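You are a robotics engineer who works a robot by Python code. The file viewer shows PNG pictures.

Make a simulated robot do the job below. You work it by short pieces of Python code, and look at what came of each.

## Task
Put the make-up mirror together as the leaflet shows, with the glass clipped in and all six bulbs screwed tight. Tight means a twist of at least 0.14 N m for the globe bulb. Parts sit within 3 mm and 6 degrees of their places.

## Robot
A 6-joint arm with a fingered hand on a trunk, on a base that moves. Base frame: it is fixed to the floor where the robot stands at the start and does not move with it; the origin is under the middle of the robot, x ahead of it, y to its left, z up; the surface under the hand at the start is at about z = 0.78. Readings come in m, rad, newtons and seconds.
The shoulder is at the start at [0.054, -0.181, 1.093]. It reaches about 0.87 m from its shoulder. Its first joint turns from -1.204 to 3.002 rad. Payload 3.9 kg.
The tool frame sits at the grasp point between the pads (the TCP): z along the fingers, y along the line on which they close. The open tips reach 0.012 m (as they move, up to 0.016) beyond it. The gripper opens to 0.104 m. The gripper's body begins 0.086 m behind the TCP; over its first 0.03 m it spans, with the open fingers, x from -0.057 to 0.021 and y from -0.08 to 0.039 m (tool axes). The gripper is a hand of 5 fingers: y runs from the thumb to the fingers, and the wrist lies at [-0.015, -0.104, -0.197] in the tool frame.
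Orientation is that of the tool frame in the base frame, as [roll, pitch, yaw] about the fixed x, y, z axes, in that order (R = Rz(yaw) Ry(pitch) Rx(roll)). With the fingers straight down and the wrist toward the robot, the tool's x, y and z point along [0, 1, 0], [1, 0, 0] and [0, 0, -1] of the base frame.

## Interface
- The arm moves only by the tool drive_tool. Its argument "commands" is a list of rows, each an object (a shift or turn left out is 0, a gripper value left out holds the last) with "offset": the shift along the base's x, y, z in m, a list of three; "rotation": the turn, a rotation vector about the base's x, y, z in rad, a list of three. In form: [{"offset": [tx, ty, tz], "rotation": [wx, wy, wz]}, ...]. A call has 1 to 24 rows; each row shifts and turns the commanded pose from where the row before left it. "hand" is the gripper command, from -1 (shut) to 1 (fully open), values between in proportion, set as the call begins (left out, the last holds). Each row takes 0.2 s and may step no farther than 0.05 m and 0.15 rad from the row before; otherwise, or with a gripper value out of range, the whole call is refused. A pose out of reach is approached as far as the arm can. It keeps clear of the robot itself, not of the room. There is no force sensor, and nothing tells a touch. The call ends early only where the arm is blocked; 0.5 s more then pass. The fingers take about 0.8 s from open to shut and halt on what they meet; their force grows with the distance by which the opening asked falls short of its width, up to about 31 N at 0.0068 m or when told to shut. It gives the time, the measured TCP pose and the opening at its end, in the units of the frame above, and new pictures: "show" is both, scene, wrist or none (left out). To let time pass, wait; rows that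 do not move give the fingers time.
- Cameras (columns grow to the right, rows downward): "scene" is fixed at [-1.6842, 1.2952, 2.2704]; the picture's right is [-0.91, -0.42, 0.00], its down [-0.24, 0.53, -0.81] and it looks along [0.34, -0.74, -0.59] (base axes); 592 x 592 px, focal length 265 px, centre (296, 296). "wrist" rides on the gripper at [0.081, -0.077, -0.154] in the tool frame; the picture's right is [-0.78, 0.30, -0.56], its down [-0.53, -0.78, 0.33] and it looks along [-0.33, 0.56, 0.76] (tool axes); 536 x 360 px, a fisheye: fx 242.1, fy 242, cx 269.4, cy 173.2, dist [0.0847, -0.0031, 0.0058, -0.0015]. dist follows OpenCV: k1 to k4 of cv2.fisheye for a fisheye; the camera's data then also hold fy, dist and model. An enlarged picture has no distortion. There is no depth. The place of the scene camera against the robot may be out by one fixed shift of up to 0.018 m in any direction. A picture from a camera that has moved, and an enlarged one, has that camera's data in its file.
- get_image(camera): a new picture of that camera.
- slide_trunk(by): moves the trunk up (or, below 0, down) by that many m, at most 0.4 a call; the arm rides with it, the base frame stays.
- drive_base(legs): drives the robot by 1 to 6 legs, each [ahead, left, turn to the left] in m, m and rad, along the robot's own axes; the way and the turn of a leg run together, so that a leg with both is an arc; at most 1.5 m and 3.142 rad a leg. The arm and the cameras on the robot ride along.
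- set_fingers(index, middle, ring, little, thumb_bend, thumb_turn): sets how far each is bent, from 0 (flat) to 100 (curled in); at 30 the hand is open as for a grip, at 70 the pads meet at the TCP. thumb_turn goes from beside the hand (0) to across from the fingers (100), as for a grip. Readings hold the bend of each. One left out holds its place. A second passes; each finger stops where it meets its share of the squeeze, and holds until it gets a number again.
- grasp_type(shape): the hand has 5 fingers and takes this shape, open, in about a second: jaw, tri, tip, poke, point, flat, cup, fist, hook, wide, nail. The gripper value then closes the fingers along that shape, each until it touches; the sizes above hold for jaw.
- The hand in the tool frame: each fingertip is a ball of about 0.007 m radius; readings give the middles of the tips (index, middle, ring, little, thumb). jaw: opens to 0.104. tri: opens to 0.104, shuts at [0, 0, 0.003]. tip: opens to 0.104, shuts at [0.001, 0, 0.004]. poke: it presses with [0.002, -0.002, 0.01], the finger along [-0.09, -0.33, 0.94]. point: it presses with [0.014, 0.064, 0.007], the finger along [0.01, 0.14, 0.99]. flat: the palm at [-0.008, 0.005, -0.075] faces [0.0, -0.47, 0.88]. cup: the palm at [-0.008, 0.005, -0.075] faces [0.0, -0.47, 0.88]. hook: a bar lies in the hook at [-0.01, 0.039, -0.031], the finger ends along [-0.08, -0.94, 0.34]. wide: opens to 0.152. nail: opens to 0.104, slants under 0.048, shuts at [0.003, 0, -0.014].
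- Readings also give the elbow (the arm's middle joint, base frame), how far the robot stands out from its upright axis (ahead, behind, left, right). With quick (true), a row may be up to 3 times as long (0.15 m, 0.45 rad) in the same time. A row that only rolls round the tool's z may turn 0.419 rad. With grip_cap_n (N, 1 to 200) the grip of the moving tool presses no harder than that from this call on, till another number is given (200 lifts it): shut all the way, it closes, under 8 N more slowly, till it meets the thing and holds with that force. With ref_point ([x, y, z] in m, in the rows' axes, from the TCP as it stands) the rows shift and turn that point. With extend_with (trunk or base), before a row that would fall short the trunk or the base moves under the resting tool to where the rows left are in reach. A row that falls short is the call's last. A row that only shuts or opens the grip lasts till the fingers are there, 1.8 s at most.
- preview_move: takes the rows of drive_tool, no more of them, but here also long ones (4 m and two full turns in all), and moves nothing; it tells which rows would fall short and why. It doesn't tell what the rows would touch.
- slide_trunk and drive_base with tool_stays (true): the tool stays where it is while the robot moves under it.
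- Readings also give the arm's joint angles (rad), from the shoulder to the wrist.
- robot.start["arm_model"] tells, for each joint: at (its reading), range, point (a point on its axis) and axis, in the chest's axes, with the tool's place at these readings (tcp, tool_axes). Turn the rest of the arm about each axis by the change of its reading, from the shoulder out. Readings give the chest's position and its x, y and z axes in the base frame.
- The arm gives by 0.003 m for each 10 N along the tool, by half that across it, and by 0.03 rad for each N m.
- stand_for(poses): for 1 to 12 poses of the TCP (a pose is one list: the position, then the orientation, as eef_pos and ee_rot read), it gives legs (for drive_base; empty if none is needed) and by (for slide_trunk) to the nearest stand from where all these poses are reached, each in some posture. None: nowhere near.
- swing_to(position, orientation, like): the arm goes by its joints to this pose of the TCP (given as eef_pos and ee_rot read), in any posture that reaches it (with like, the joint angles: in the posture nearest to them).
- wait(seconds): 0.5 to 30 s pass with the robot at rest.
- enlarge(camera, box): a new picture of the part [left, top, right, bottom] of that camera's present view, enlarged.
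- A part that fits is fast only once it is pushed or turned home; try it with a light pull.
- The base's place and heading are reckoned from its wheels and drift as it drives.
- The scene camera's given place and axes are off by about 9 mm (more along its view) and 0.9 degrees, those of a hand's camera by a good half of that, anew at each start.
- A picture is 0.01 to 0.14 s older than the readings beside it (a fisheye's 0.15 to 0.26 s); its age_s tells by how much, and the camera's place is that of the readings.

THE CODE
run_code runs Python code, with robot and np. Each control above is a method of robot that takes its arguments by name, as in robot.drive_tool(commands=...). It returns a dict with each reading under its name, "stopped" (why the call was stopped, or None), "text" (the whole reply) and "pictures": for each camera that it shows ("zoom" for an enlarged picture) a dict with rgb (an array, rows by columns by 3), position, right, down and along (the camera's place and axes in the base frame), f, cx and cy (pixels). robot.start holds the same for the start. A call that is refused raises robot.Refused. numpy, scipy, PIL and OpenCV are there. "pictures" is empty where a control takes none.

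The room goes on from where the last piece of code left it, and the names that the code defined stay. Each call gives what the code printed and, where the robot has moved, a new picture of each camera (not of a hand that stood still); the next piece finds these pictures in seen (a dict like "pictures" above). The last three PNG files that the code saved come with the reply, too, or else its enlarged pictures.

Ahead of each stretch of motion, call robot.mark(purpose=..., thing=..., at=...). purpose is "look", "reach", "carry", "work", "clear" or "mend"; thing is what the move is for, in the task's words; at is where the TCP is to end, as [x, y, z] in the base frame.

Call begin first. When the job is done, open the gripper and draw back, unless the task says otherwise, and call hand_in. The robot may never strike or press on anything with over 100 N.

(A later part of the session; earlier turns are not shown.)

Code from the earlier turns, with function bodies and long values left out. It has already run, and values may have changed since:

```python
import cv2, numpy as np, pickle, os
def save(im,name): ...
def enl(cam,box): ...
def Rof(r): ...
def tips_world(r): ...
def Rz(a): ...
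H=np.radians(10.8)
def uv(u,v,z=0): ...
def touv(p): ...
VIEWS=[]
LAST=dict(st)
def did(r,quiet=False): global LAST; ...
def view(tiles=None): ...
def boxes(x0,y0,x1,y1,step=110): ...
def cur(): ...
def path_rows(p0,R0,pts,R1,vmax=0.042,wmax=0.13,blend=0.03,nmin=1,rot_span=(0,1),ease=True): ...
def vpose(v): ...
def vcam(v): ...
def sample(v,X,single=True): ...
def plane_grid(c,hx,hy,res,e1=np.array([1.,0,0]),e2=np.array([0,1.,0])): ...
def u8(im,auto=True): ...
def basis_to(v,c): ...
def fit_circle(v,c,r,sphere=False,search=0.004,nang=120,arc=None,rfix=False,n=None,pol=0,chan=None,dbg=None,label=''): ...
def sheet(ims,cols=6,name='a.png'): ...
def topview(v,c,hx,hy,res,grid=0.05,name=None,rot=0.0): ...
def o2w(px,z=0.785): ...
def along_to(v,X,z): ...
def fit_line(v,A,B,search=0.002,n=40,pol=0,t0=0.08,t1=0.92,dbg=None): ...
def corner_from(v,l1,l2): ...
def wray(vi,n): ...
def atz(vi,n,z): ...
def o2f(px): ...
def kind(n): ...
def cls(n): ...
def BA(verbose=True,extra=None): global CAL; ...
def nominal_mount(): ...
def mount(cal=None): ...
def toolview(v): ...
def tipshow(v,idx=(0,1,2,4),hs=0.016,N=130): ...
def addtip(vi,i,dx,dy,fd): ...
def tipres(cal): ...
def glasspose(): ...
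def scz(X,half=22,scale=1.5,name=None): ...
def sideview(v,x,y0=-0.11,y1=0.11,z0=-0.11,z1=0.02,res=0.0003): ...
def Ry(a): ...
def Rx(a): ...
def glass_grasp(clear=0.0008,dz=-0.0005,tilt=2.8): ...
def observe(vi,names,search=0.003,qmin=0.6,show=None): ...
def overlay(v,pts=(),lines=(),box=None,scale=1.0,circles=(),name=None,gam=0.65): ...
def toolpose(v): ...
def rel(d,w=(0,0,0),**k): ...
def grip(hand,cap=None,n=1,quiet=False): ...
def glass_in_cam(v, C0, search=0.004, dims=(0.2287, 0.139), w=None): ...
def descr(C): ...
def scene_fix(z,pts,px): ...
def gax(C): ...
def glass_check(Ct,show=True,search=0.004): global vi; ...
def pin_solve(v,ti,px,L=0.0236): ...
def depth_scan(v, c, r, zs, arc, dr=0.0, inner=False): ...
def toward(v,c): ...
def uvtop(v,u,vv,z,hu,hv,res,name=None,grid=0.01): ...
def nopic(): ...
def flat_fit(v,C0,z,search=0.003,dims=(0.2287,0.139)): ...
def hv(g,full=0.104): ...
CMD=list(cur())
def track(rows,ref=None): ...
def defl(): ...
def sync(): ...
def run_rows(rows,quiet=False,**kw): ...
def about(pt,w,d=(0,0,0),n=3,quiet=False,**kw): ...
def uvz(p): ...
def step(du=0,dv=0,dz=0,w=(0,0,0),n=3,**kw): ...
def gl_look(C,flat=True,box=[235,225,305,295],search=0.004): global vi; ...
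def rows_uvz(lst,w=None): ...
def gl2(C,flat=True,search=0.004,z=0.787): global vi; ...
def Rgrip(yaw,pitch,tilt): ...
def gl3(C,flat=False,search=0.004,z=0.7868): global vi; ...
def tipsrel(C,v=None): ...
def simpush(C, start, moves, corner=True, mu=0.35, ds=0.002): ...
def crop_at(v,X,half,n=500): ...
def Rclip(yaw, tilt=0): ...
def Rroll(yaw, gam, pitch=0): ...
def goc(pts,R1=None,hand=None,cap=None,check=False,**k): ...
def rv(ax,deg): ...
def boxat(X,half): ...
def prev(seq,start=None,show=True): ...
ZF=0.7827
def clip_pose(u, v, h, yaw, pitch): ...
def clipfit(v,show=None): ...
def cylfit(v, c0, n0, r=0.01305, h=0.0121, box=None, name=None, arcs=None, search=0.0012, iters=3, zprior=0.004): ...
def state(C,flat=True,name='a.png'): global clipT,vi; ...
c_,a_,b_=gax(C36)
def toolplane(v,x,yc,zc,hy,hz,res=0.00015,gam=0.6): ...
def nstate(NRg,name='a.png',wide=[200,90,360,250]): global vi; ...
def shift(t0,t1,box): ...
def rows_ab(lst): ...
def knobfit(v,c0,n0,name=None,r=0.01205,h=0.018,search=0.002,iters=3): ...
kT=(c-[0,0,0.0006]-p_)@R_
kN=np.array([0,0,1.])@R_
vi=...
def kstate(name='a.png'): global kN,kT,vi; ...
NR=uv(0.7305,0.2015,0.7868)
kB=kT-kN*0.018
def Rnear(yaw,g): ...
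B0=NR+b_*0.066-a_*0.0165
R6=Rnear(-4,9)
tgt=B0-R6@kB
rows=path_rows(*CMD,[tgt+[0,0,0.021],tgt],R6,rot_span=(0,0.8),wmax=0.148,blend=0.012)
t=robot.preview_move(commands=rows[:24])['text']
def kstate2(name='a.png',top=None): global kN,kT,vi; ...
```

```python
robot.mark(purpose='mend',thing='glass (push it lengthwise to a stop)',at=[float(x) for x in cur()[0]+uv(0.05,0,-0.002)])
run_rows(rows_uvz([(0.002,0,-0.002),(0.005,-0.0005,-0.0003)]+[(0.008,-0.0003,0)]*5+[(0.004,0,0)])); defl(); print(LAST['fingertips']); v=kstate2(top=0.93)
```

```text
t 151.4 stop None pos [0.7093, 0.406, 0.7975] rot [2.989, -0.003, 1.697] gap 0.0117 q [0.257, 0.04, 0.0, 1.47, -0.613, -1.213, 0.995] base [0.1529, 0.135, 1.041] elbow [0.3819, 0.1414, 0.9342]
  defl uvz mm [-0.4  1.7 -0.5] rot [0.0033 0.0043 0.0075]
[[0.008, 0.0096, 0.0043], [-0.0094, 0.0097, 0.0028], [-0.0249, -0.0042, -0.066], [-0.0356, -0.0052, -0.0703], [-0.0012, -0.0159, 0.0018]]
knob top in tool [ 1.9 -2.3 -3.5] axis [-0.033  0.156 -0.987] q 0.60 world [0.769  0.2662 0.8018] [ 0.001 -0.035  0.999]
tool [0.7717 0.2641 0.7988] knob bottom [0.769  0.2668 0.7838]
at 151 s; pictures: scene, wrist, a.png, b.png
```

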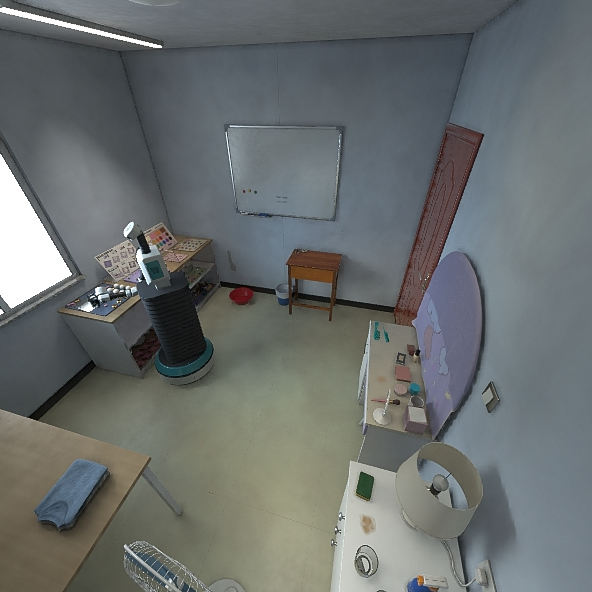

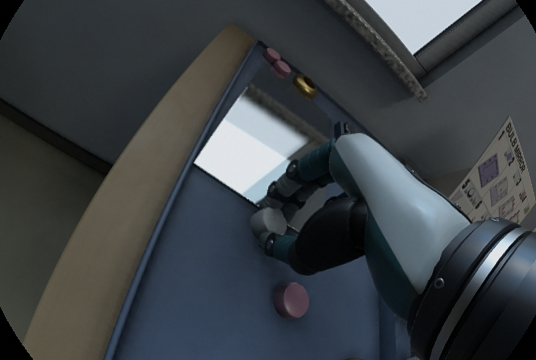

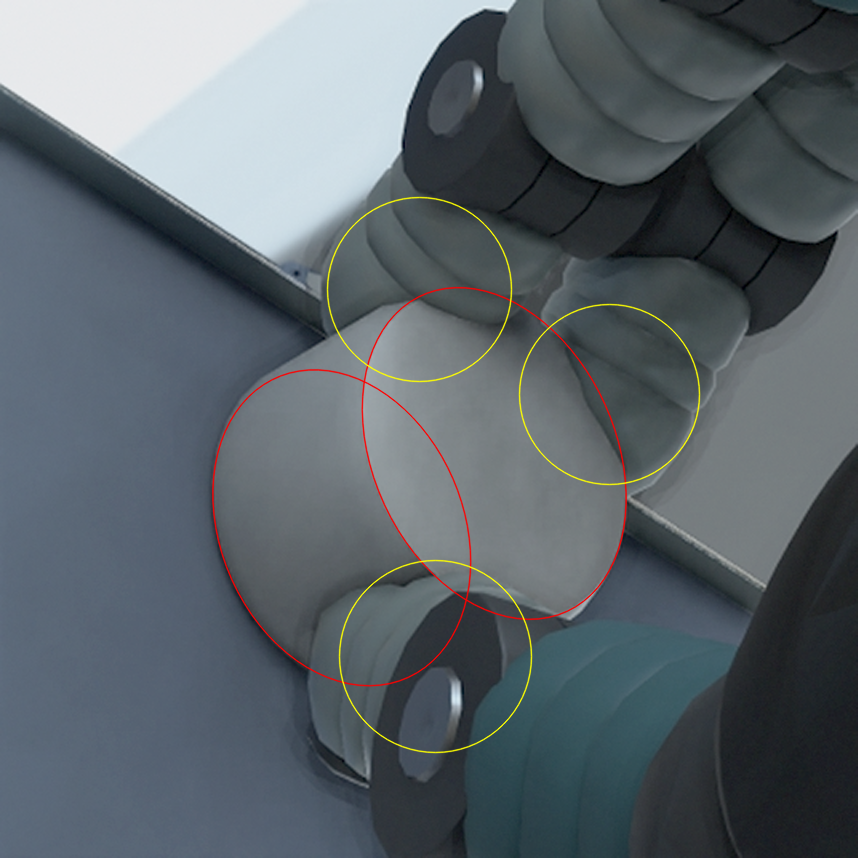

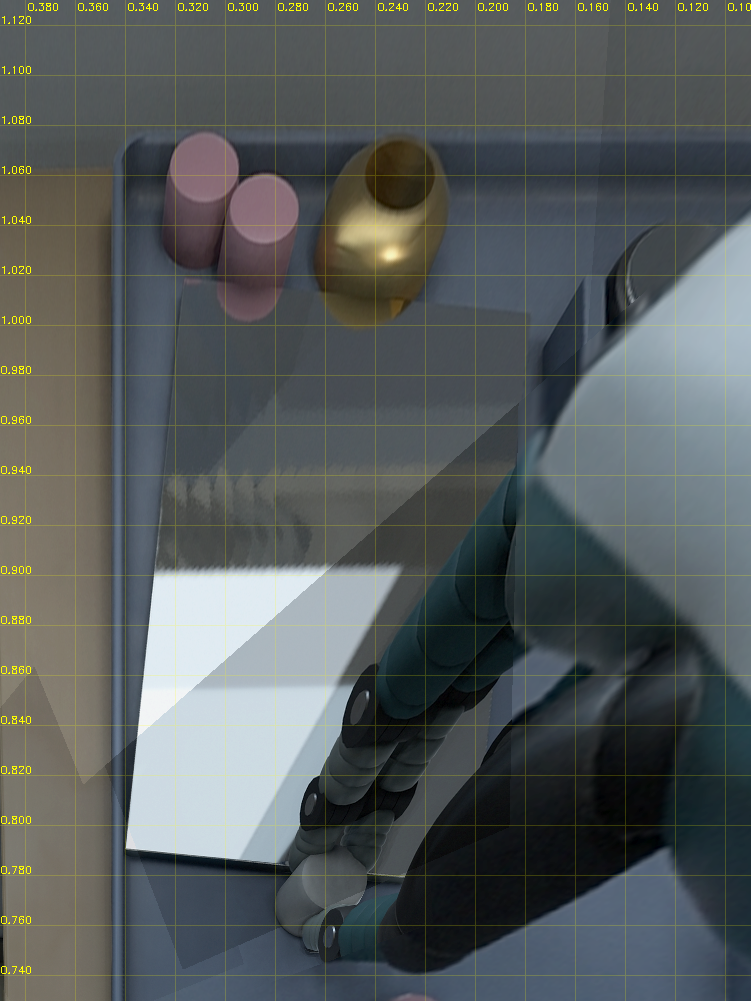

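```python
z=enl('wrist',[250,30,330,110]); v['tiles'].insert(0,z)
for k,g,r_,zz in(('rA',(1.028,0.243),0.01285,0.7976),('clipA',(1.04,0.313),0.01305,0.7948),('clipB',(1.026,0.291),0.01305,0.7948),('clipD',(0.718,0.231),0.01305,0.7948)):
    f=fit_circle(v,uv(*g,zz),r_,search=0.006); print(k,f and (uvz(f['c']).round(4),round(f['q'],2),round(f['r']*2000,1)))
s=scz(uv(1.03,0.26,0.79),half=8)
sheet([u8(z['rgb'].astype(float)**0.6*9),u8(s['rgb'].astype(float)**0.8*3)],cols=2)
```

```text
rA (array([1.033 , 0.2393, 0.7976]), np.float64(0.68), np.float64(25.8))
clipA (array([1.043 , 0.3111, 0.7948]), np.float64(0.9), np.float64(26.1))
clipB (array([1.0274, 0.2884, 0.7948]), np.float64(0.96), np.float64(26.2))
clipD (array([0.7161, 0.2307, 0.7948]), np.float64(0.66), np.float64(26.2))
at 151 s; pictures: a.png
```

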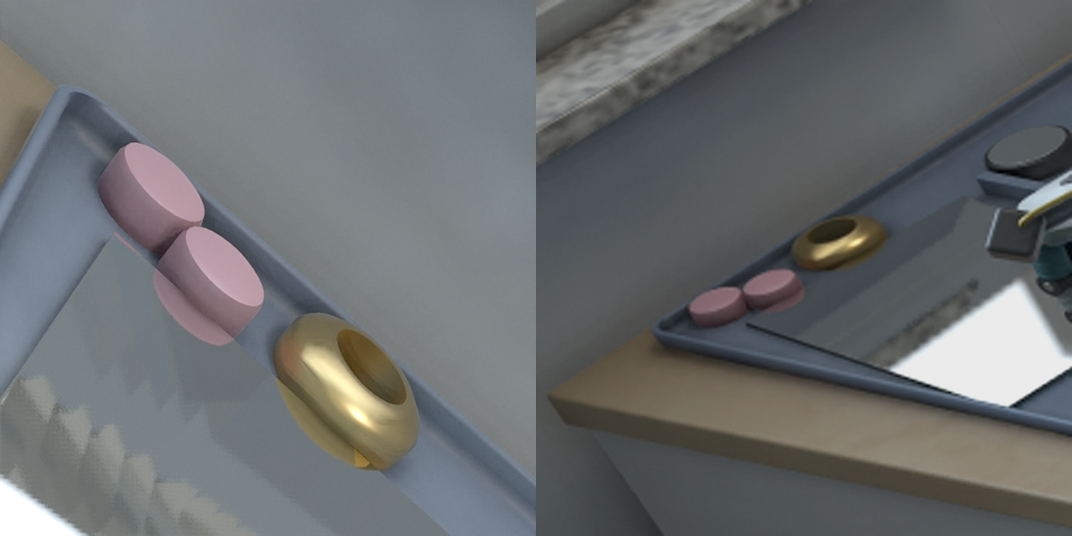

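```python
robot.mark(purpose='mend',thing='glass (push it, with the tray, up to the wall)',at=[float(x) for x in cur()[0]+uv(0.055,0,0)])
run_rows(rows_uvz([(0.003,0,0),(0.006,0,0)]+[(0.008,0,0)]*5+[(0.004,0,0),(0.002,0,0)])); defl(); print(LAST['fingertips']); v=kstate2(top=0.97)
TR={'rA':uv(1.033,0.2393,0.7976),'clipA':uv(1.043,0.311,0.7948),'clipB':uv(1.0274,0.2884,0.7948),'clipD':uv(0.7161,0.2307,0.7948)}
def trayfit(v,d):
    v['tiles'].insert(0,enl('wrist',[245,25,335,115])); v['tiles'].insert(0,enl('wrist',[250,255,340,345]))
    for k in TR:
        f=fit_circle(v,TR[k]+d,0.01285 if k[0]=='r' else 0.01305,search=0.007)
        print(k,f and (uvz(f['c']).round(4),round(f['q'],2)),end=' | ')
        TR[k]=f['c'] if f and f['q']>0.5 else TR[k]+d
    print()
trayfit(v,uv(0.052,0,0))
s=scz(uv(1.05,0.2,0.79),half=16,scale=1.5,name='c.png')
```

```text
t 153.7 stop None pos [0.7632, 0.4167, 0.7974] rot [2.989, -0.002, 1.695] gap 0.0106 q [0.377, 0.129, 0.0, 1.29, -0.527, -1.15, 1.005] base [0.1529, 0.135, 1.041] elbow [0.4257, 0.1588, 0.9472]
  defl uvz mm [-0.4  2.1 -0.6] rot [0.0023 0.0043 0.0055]
[[0.0091, 0.0089, 0.0037], [-0.01, 0.0058, 0.0021], [-0.0249, -0.0042, -0.066], [-0.0356, -0.0052, -0.0703], [-0.0018, -0.0155, 0.0017]]
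knob top in tool [ 2.8 -2.  -4.1] axis [-0.145  0.191 -0.971] q 0.60 world [0.8256 0.2674 0.8019] [ 0.032 -0.151  0.988]
tool [0.828  0.2645 0.7982] knob bottom [0.8251 0.2701 0.7842]
rA (array([1.0818, 0.2332, 0.7976]), np.float64(0.39)) | clipA (array([1.0995, 0.3153, 0.7948]), np.float64(0.38)) | clipB (array([1.0742, 0.2931, 0.7948]), np.float64(0.22)) | clipD (array([0.7683, 0.2359, 0.7948]), np.float64(0.89)) |
at 154 s; pictures: scene, wrist, a.png, b.png, c.png
```

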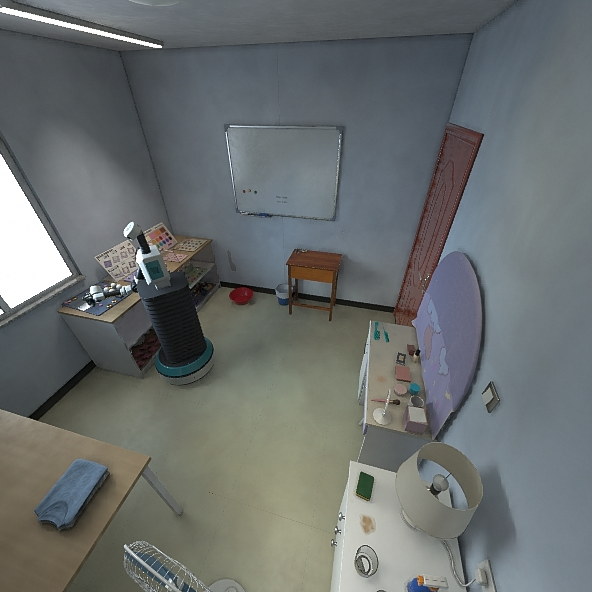

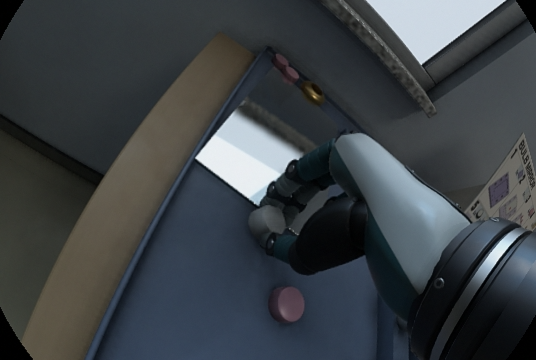

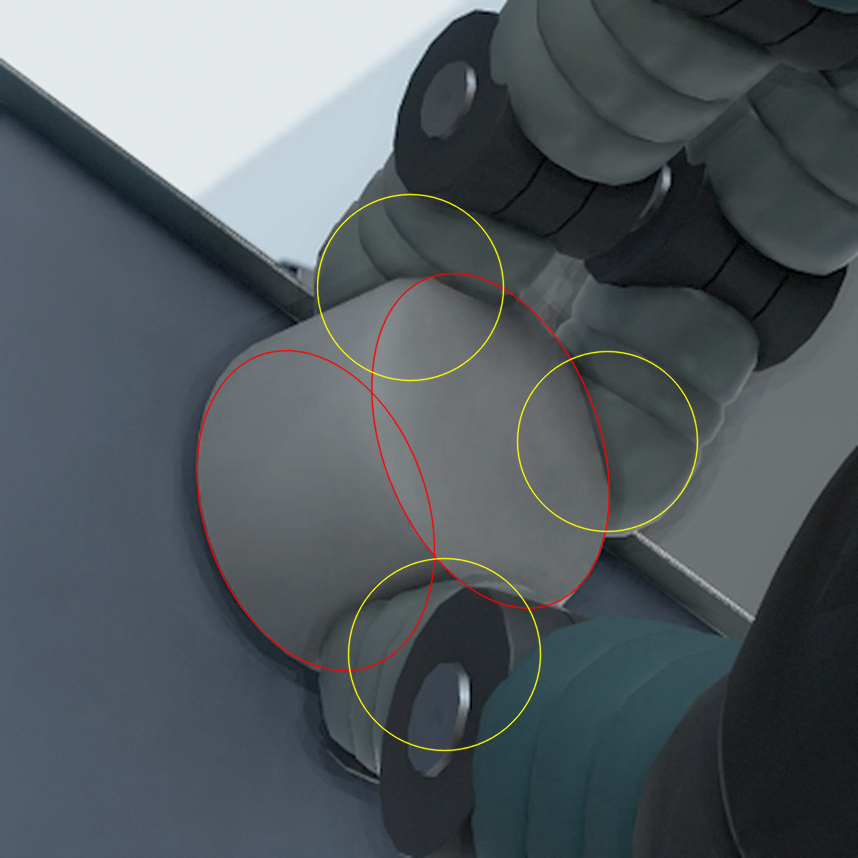

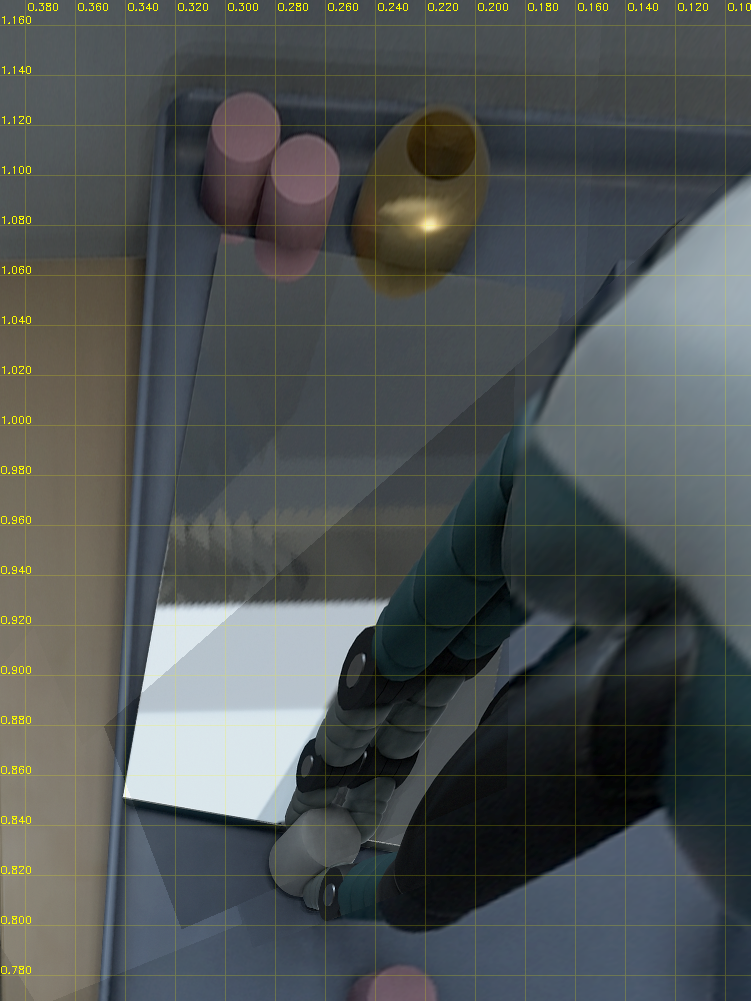

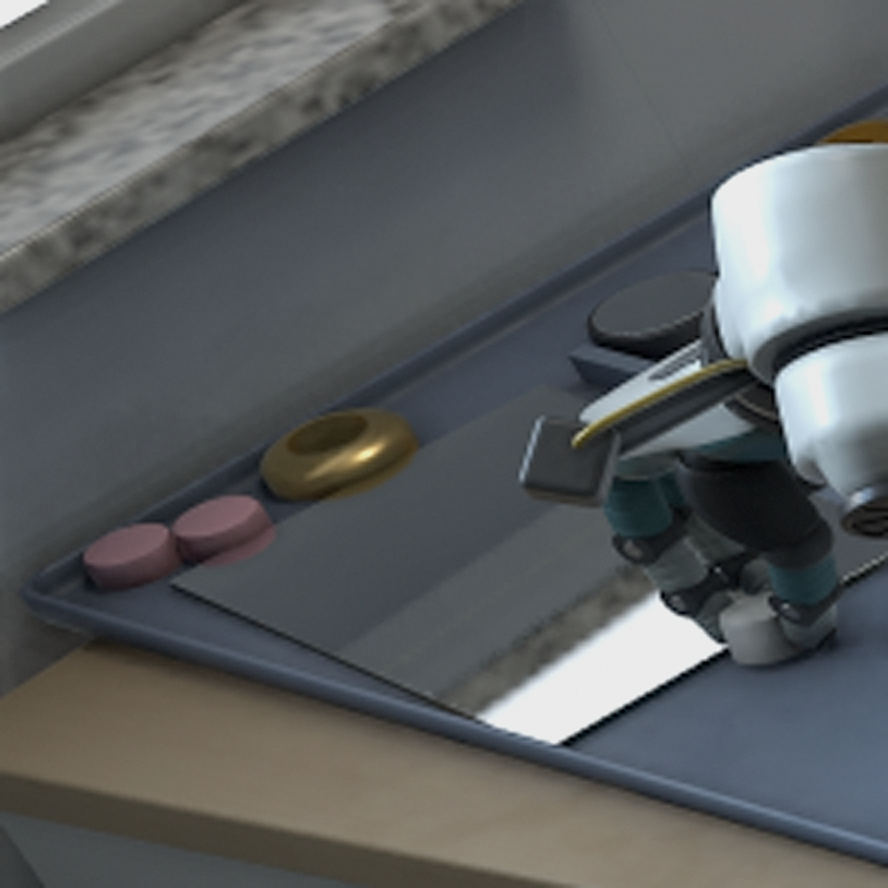

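```python
run_rows(rows_uvz([(-0.0025,0,0),(0,0,0)]),hand=hv(0.036),grip_cap_n=200)
v=view([[100,100,230,230],[200,100,330,230],[232,180,307,255]]); vi=len(VIEWS)-1
p_,R_=toolpose(v); print(LAST['fingertips'])
c,n,q=knobfit(v,uv(0.824,0.269,0.8007),np.array([0,0,1.]),name='a.png',search=0.003)
f=fit_circle(v,np.r_[c[:2],0.8007],0.01205,search=0.003); print(uvz(f['c']),f['q'],uvz(p_))
```

```text
t 154.6 stop None pos [0.7628, 0.4151, 0.7999] rot [2.983, -0.003, 1.694] gap 0.0344 q [0.372, 0.129, 0.0, 1.299, -0.534, -1.15, 1.005] base [0.153, 0.135, 1.041] elbow [0.4242, 0.1532, 0.9485]
[[0.0097, 0.0259, 0.004], [-0.0098, 0.0233, 0.0029], [-0.025, -0.0062, -0.0619], [-0.0361, -0.0085, -0.0661], [-0.0009, -0.0252, 0.0018]]
knob top in tool [ 5.3 -2.  -3.9] axis [-0.062  0.219 -0.974] q 0.77 world [0.8248 0.2693 0.8036] [ 0.06  -0.07   0.996]
[0.8256 0.2686 0.8007] 0.575 [0.8271 0.2639 0.8   ]
at 155 s; pictures: scene, wrist, a.png
```

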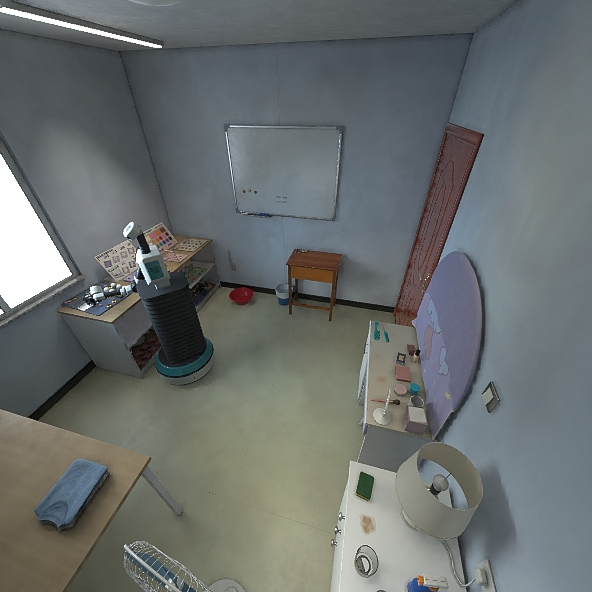

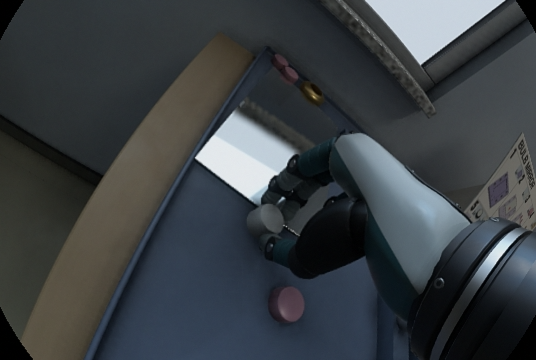

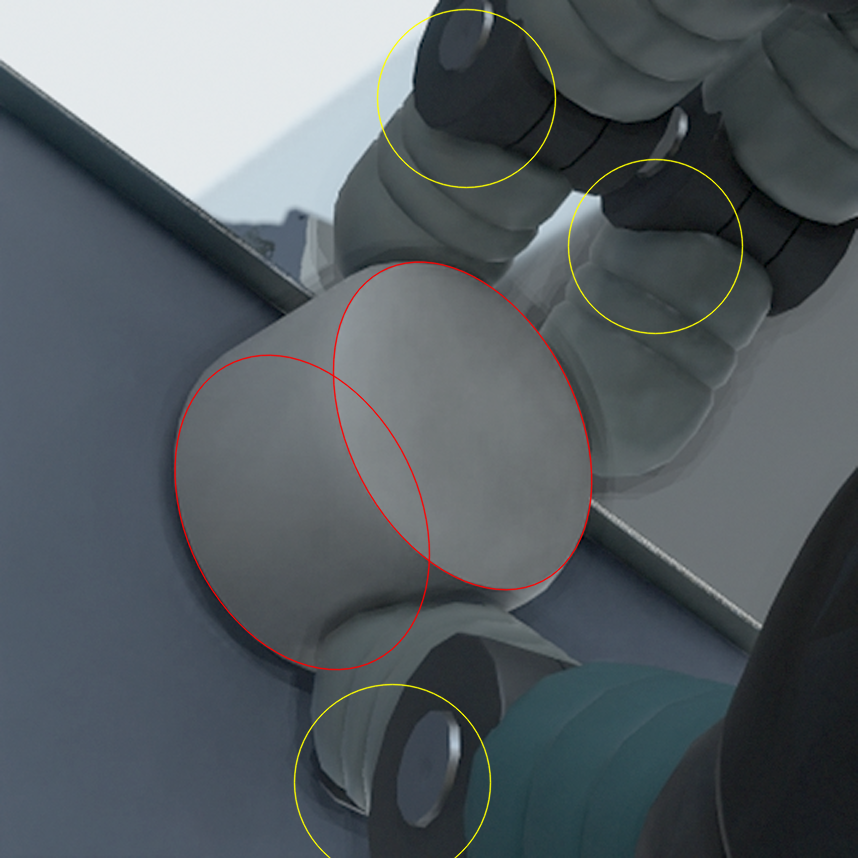

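```python
did(robot.wait(seconds=0.5))
v=view([[100,100,230,230],[200,100,330,230],[232,180,307,255]]); vi=len(VIEWS)-1
p_,R_=toolpose(v); print(LAST['fingertips'])
c,n,q=knobfit(v,uv(0.8255,0.269,0.8007),np.array([0,0,1.]),name='a.png',search=0.003)
f=fit_circle(v,np.r_[c[:2],0.8007],0.01205,search=0.003); print(uvz(f['c']),f['q'],f['r'],uvz(p_))
l=fit_line(v,uv(0.842,0.29,0.7868),uv(0.850,0.335,0.7868),search=0.004); print(uvz(l['A']),uvz(l['B']),l['q'])
```

```text
t 155.1 stop None pos [0.7631, 0.4151, 0.8012] rot [2.984, -0.005, 1.698] gap 0.0409 q [0.374, 0.129, 0.0, 1.3, -0.531, -1.154, 1.004] base [0.153, 0.135, 1.041] elbow [0.4242, 0.1532, 0.9485]
[[0.0093, 0.0254, 0.0042], [-0.0086, 0.024, 0.0031], [-0.0248, -0.0064, -0.0554], [-0.0365, -0.0086, -0.062], [0.0008, -0.0315, 0.0037]]
knob top in tool [ 7.4 -4.3 -1.6] axis [-0.004  0.167 -0.986] q 0.62 world [0.8236 0.2714 0.8031] [ 0.01  -0.008  1.   ]
[0.8252 0.27   0.8007] 0.875 0.012141026845916487 [0.8276 0.2637 0.8022]
[0.8428 0.2899 0.7868] [0.8505 0.3349 0.7868] 1.0
at 155 s; pictures: scene, wrist, a.png
```

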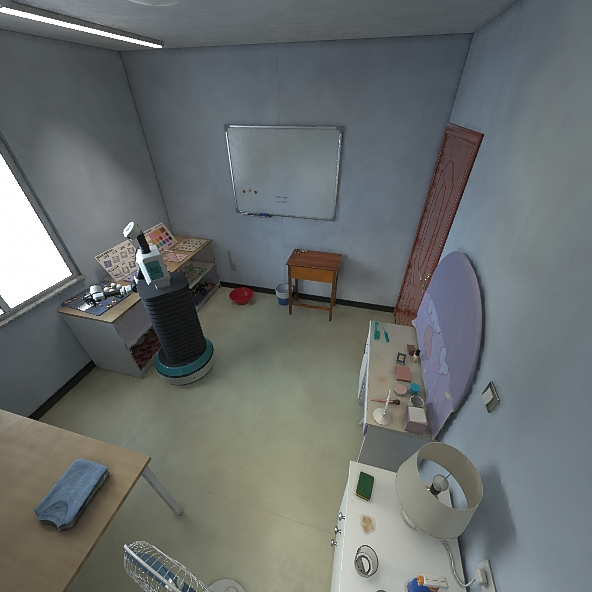

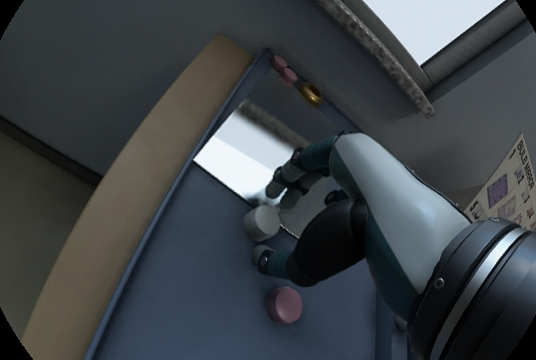

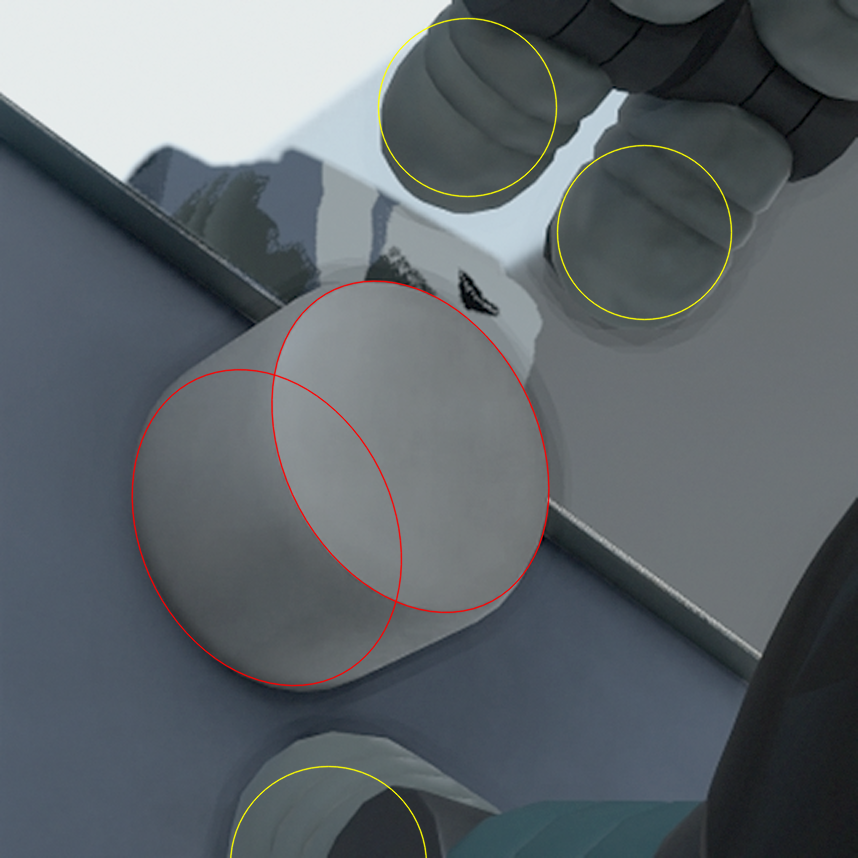

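```python
z=enl('wrist',[255,35,330,110]); v['tiles'].insert(0,z); v['tiles'].insert(0,enl('wrist',[190,50,300,160])); v['tiles'].insert(0,enl('wrist',[290,70,370,150]))
G={}
for k,g,r_,zz in(('rA',(1.082,0.223),0.01285,0.7976),('clipA',(1.097,0.297),0.01305,0.7948),('clipB',(1.081,0.273),0.01305,0.7948),('clipD',(0.768,0.236),0.01305,0.7948)):
    f=fit_circle(v,uv(*g,zz),r_,search=0.007); print(k,f and (uvz(f['c']).round(4),round(f['q'],2),round(f['r']*2000,1))); G[k]=f['c']
K=np.array([[1.075,0.302],[1.052,0.165],[0.8275,0.203],[0.851,0.340]])
C37=flat_fit(v,np.array([uv(a,b,0.7868) for a,b in K]),0.7868,search=0.004); print(np.array([uvz(x) for x in C37]).round(4)); descr(C37)
c_,a_,b_=gax(C37)
for k in G: print(k,'x from far edge %.1f  y from right edge %.1f'%((G[k]-C37[1])@a_*1000,(G[k]-C37[1])@b_*1000))
print('knob y',(uv(0.8252,0.27,0.8)-C37[2])@b_)
save(cv2.resize(u8(z['rgb'].astype(float)**0.6*9),None,fx=1.7,fy=1.7,interpolation=cv2.INTER_CUBIC),'a.png')
```

```text
rA (array([1.0887, 0.2225, 0.7976]), np.float64(0.98), np.float64(26.0))
clipA (array([1.1026, 0.2947, 0.7948]), np.float64(0.92), np.float64(26.4))
clipB (array([1.0866, 0.272 , 0.7948]), np.float64(0.92), np.float64(26.4))
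clipD (array([0.7676, 0.2341, 0.7948]), np.float64(0.79), np.float64(26.4))
edges q [0.78, 0.44, 0.62, 1.0] res [ 0.8  0.2 -1.5  1.2  2.1 -1.5 -0.  -0.2]
[[1.0751 0.3023 0.7888]
 [1.0517 0.1653 0.7888]
 [0.8263 0.2037 0.7888]
 [0.8497 0.3408 0.7888]]
c [0.8865 0.4267 0.7888] yaw 1.12 pitch 0.00 roll 0.00
rA x from far edge 26.8  y from right edge 62.6
clipA x from far edge 28.4  y from right edge 136.2
clipB x from far edge 16.5  y from right edge 111.1
clipD x from far edge -291.7  y from right edge 20.0
knob y 0.06514235131126012
at 155 s; pictures: a.png
```

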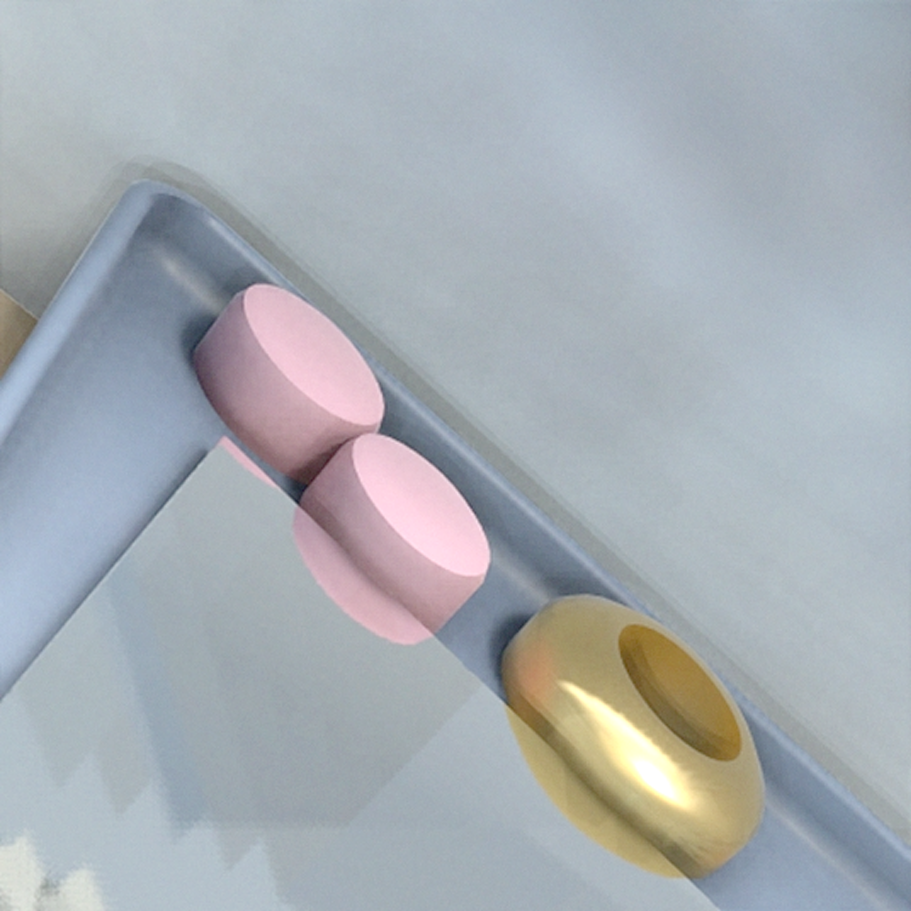

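```python
import time
r=robot.get_image(camera='scene'); r2=robot.get_image(camera='wrist')
print(r['text'][:1500])
from PIL import Image
Image.fromarray(r['pictures']['scene']['rgb']).save('s.png')
Image.fromarray(r2['pictures']['wrist']['rgb']).save('w.png')
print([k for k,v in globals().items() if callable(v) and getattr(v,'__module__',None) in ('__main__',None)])
```

```text
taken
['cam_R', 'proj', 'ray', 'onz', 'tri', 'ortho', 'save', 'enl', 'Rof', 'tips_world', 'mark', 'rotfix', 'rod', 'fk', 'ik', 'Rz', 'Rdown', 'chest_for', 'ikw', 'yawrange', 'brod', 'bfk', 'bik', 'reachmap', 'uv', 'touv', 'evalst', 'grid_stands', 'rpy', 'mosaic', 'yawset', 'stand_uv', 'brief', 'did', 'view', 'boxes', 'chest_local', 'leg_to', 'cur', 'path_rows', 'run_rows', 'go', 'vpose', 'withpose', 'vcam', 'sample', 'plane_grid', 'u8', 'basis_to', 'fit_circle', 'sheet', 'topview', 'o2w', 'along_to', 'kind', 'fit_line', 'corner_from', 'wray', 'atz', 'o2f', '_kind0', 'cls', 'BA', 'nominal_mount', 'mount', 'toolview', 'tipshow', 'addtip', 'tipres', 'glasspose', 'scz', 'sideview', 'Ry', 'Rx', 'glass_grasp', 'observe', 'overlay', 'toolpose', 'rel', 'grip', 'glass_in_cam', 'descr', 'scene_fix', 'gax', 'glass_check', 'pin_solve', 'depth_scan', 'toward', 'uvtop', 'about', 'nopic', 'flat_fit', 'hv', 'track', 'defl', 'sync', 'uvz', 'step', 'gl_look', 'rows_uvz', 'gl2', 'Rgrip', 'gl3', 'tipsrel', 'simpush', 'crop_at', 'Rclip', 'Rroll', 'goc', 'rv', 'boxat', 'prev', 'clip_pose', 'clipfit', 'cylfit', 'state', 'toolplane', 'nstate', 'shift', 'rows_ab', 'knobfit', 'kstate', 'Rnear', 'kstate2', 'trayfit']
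at 155 s; pictures: s.png, w.png
```

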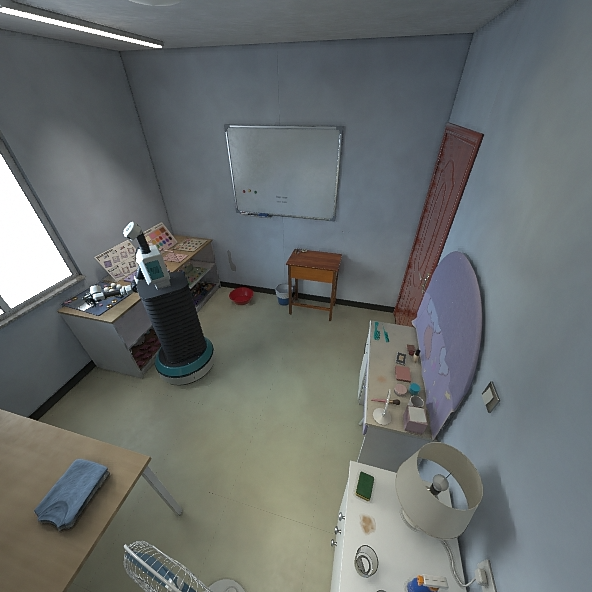

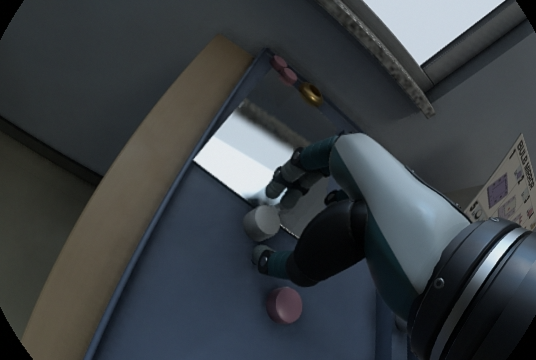

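```python
import inspect
v=view(boxes(130,10,430,340,120))
save(u8(uvtop(v,0.92,0.22,0.7868,0.23,0.19,0.0005,grid=0.02).astype(float)*1.3),'b.png')
z=scz(uv(0.9,0.1,0.79),half=40,scale=1.6,name='a.png')
print(LAST)
```

```text
{'stopped': None, 'text': 'time: 155.1\neef_pos: [0.7631, 0.4151, 0.8012]\nee_rot: [2.984, -0.005, 1.698]\nfinger_gap: 0.0409\nshape: tri\nbend: [56.0, 57.0, 95.0, 96.0, 52.0, 100.0]\nfingertips: [[0.0093, 0.0254, 0.0042], [-0.0086, 0.024, 0.0031], [-0.0248, -0.0064, -0.0554], [-0.0365, -0.0086, -0.062], [0.0008, -0.0315, 0.0037]]\njoint angles: [0.374, 0.129, 0.0, 1.3, -0.531, -1.154, 1.004]\nelbow: [0.4242, 0.1532, 0.9485]\ntrunk travel left (down, up): [-0.353, 0.104]\nrobot x, y, heading: [0.153, 0.135, 1.041]\nstands out: [0.594, 0.31, 0.287, 0.442]\nchest position: [0.1439, 0.1138, 1.249]\nchest axes: [[0.5031, 0.8637, -0.0305], [-0.8641, 0.5034, 0.0023], [0.0173, 0.0252, 0.9995]]', 'time': 155.1, 'eef_pos': [0.7631, 0.4151, 0.8012], 'ee_rot': [2.984, -0.005, 1.698], 'finger_gap': 0.0409, 'shape': 'tri', 'bend': [56.0, 57.0, 95.0, 96.0, 52.0, 100.0], 'fingertips': [[0.0093, 0.0254, 0.0042], [-0.0086, 0.024, 0.0031], [-0.0248, -0.0064, -0.0554], [-0.0365, -0.0086, -0.062], [0.0008, -0.0315, 0.0037]], 'joint angles': [0.374, 0.129, 0.0, 1.3, -0.531, -1.154, 1.004], 'elbow': [0.4242, 0.1532, 0.9485], 'trunk travel left (down, up)': [-0.353, 0.104], 'robot x, y, heading': [0.153, 0.135, 1.041], 'stands out': [0.594, 0.31, 0.287, 0.442], 'chest position': [0.1439, 0.1138, 1.249], 'chest axes': [[0.5031, 0.8637, -0.0305], [-0.8641, 0.5034, 0.0023], [0.0173, 0.0252, 0.9995]]}
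at 155 s; pictures: b.png, a.png
```

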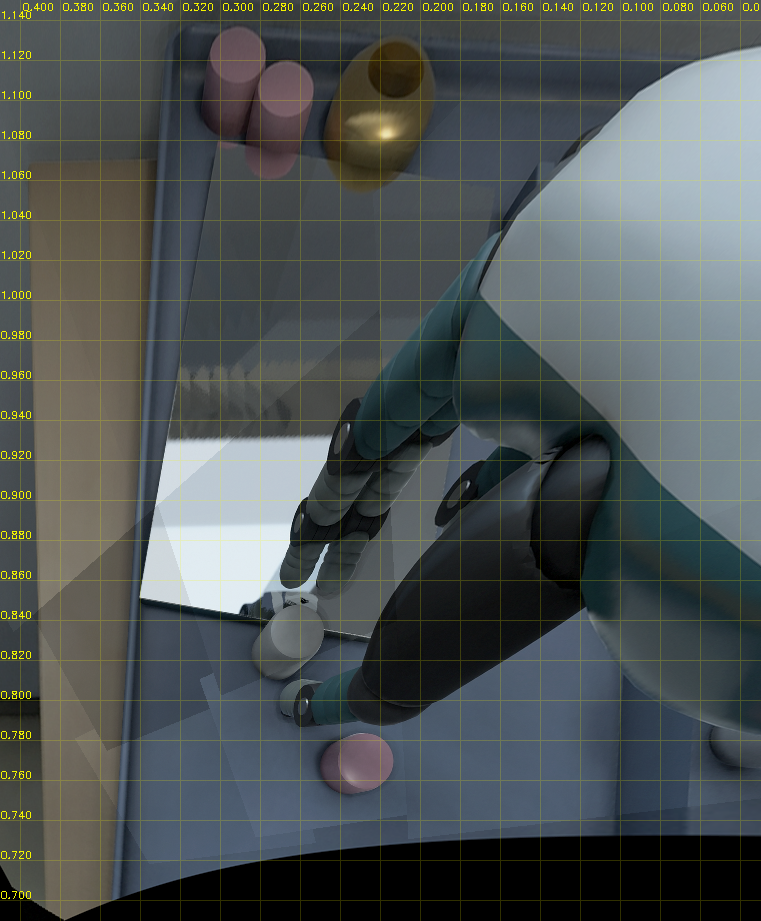

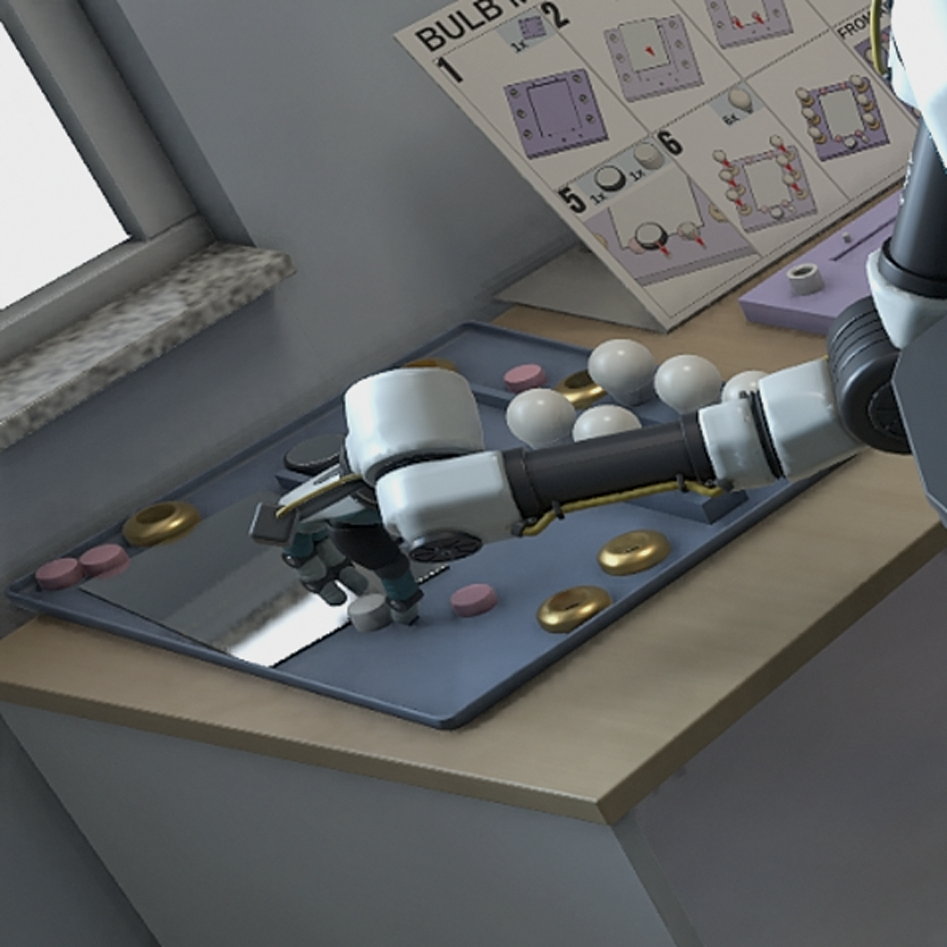

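```python
print(np.array([uvz(t) for t in tips_world(LAST)]).round(4)); print(uvz(CMD[0]))
print(np.array([uvz(c) for c in C37]).round(4), np.r_[touv(a_)], np.r_[touv(b_)])
for i,v in enumerate(VIEWS):
    r=v['r']
    if r.get('shape')=='nail': 
        R=Rof(r); print(i,r['time'],uvz(np.array(r['eef_pos'])).round(4),r['finger_gap'],r['bend'],r['fingertips'][0],r['fingertips'][4],'thumb',uvz(tips_world(r)[4]).round(4),'idx z',tips_world(r)[0][2].round(4),'tilt',np.degrees(np.arcsin(R[2,1])).round(1),np.degrees(np.arcsin(R[2,0])).round(1))
p1=CMD[0]+[0,0,0.004]
prev([(p1,CMD[1]),(uv(0.745,0.29,0.808),CMD[1]),(uv(0.745,0.29,0.83),CMD[1]),(uv(0.83,0.27,0.81),Rnear(-10,14)),(uv(0.88,0.26,0.80),Rnear(-10,14)),(uv(0.88,0.29,0.83),Rnear(-10,14))])
```

```text
[[0.8536 0.2725 0.8011]
 [0.851  0.2547 0.8019]
 [0.8108 0.2407 0.8548]
 [0.8069 0.2291 0.8609]
 [0.7969 0.2675 0.7926]]
[0.8257 0.2642 0.798 ]
[[1.0751 0.3023 0.7888]
 [1.0517 0.1653 0.7888]
 [0.8263 0.2037 0.7888]
 [0.8497 0.3408 0.7888]] [ 0.9858 -0.1681] [0.1681 0.9858]
23 46.9 [0.8148 0.1792 0.8203] 0.0398 [65.0, 93.0, 95.0, 96.0, 43.0, 100.0] [0.0022, 0.0272, -0.0144] [0.0009, -0.0281, -0.0154] thumb [0.8134 0.1484 0.8292] idx z 0.8403 tilt 12.5 -0.1
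24 48.6 [0.816  0.1845 0.7869] 0.0398 [65.0, 93.0, 95.0, 96.0, 43.0, 100.0] [0.0022, 0.0272, -0.0144] [0.0009, -0.0281, -0.0154] thumb [0.8146 0.1532 0.7937] idx z 0.8084 tilt 16.5 -0.1
25 49.8 [0.8187 0.1941 0.7848] 0.0408 [65.0, 93.0, 95.0, 96.0, 42.0, 100.0] [0.0022, 0.0272, -0.0144] [0.0016, -0.0283, -0.0146] thumb [0.8166 0.1629 0.791 ] idx z 0.8061 tilt 16.0 -0.2
26 52.2 [0.8177 0.2025 0.7926] 0.0382 [65.0, 93.0, 95.0, 96.0, 44.0, 100.0] [0.0022, 0.0272, -0.0144] [0.0023, -0.0279, -0.0156] thumb [0.8149 0.1713 0.7996] idx z 0.8142 tilt 16.6 0.0
27 53.9 [0.8195 0.2007 0.786 ] 0.0407 [65.0, 93.0, 95.0, 96.0, 42.0, 100.0] [0.0022, 0.0272, -0.0144] [0.0023, -0.0279, -0.0156] thumb [0.8166 0.1696 0.7933] idx z 0.8073 tilt 16.0 -0.2
28 55.7 [0.8185 0.2119 0.7951] 0.0396 [65.0, 93.0, 95.0, 96.0, 44.0, 100.0] [0.0022, 0.0272, -0.0144] [0.0011, -0.0273, -0.0144] thumb [0.8169 0.1816 0.8011] idx z 0.8167 tilt 16.6 -0.1
29 59.0 [0.8193 0.2077 0.7812] 0.04 [65.0, 93.0, 95.0, 96.0, 42.0, 100.0] [0.0022, 0.0272, -0.0144] [0.0009, -0.029, -0.0153] thumb [0.8178 0.1767 0.7919] idx z 0.7995 tilt 8.7 -0.2
30 60.8 [0.8188 0.2152 0.7886] 0.0401 [65.0, 93.0, 95.0, 96.0, 43.0, 100.0] [0.0022, 0.0272, -0.0144] [0.0019, -0.0283, -0.0155] thumb [0.8165 0.1848 0.7994] idx z 0.8071 tilt 9.1 0.1
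every row is in reach
at 155 s; pictures: scene, wrist
```

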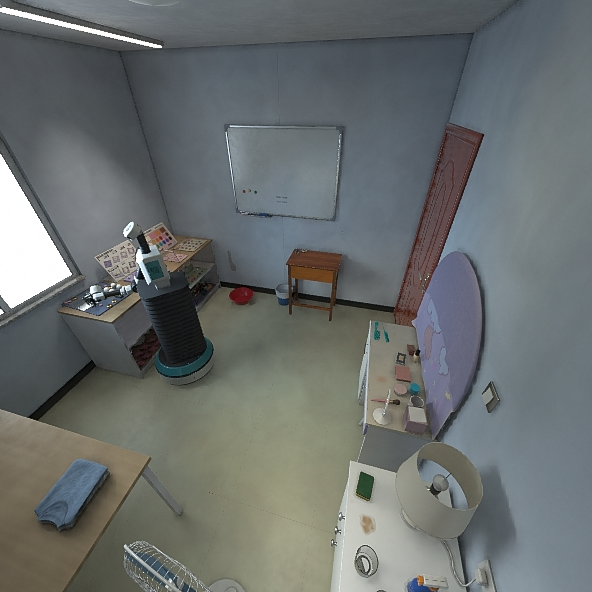

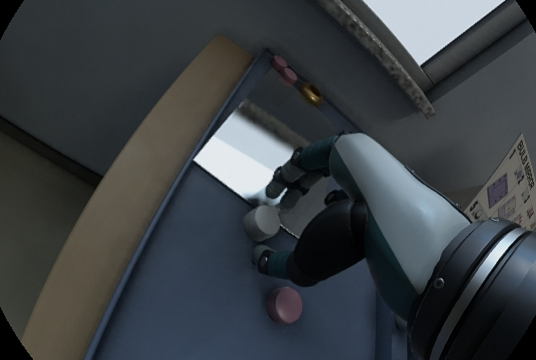

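```python
pk=uv(0.735,0.295,0.8025)
robot.mark(purpose='mend',thing='dimmer knob (out of the way of the glass)',at=[float(x) for x in pk])
goc([uv(0.8255,0.268,0.8025)],hand=hv(0.036),cap=6)
grip(-1,6,n=2)
goc([uv(0.815,0.272,0.808),uv(0.745,0.293,0.808),pk+[0,0,0.001]],blend=0.01)
v=view([[200,160,330,290]])
save(cv2.resize(u8(v['tiles'][0]['rgb'].astype(float)**0.6*9),None,fx=1.0,fy=1.0),'a.png')
print(np.array([uvz(t) for t in tips_world(LAST)]).round(4))
```

```text
t 155.7 stop None pos [0.7608, 0.4186, 0.8017] rot [2.987, -0.003, 1.697] gap 0.0421 q [0.379, 0.12, 0.0, 1.3, -0.538, -1.161, 1.0] base [0.1529, 0.135, 1.041] elbow [0.4229, 0.1591, 0.9518]
  n 1
  defl uvz mm [ 0.3  0.6 -0.8] rot [0.0032 0.0023 0.0075]
t 157.3 stop None pos [0.76, 0.4192, 0.8016] rot [2.986, -0.004, 1.695] gap 0.0193 q [0.38, 0.12, 0.0, 1.297, -0.541, -1.159, 1.002] base [0.1529, 0.135, 1.041] elbow [0.4229, 0.1608, 0.952]
  tips [[0.0097, 0.0149, 0.0047], [-0.0093, 0.0123, 0.0026], [-0.0248, -0.0064, -0.0554], [-0.036, -0.0082, -0.0626], [0.0001, -0.0223, 0.003]] [63.0, 66.0, 96.0, 97.0, 59.0, 100.0]
t 158.5 stop None pos [0.6659, 0.4271, 0.8028] rot [2.984, -0.002, 1.695] gap 0.0193 q [0.25, -0.086, 0.0, 1.485, -0.742, -1.227, 1.0] base [0.1529, 0.135, 1.041] elbow [0.3464, 0.1609, 0.9361]
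  n 4
  defl uvz mm [-0.9 -0.2 -0.7] rot [ 0.002  -0.0006  0.0055]
[[0.7491 0.3034 0.8008]
 [0.7446 0.285  0.8011]
 [0.7183 0.2706 0.8658]
 [0.7144 0.2586 0.8705]
 [0.7143 0.2958 0.7967]]
at 159 s; pictures: scene, wrist, a.png
```

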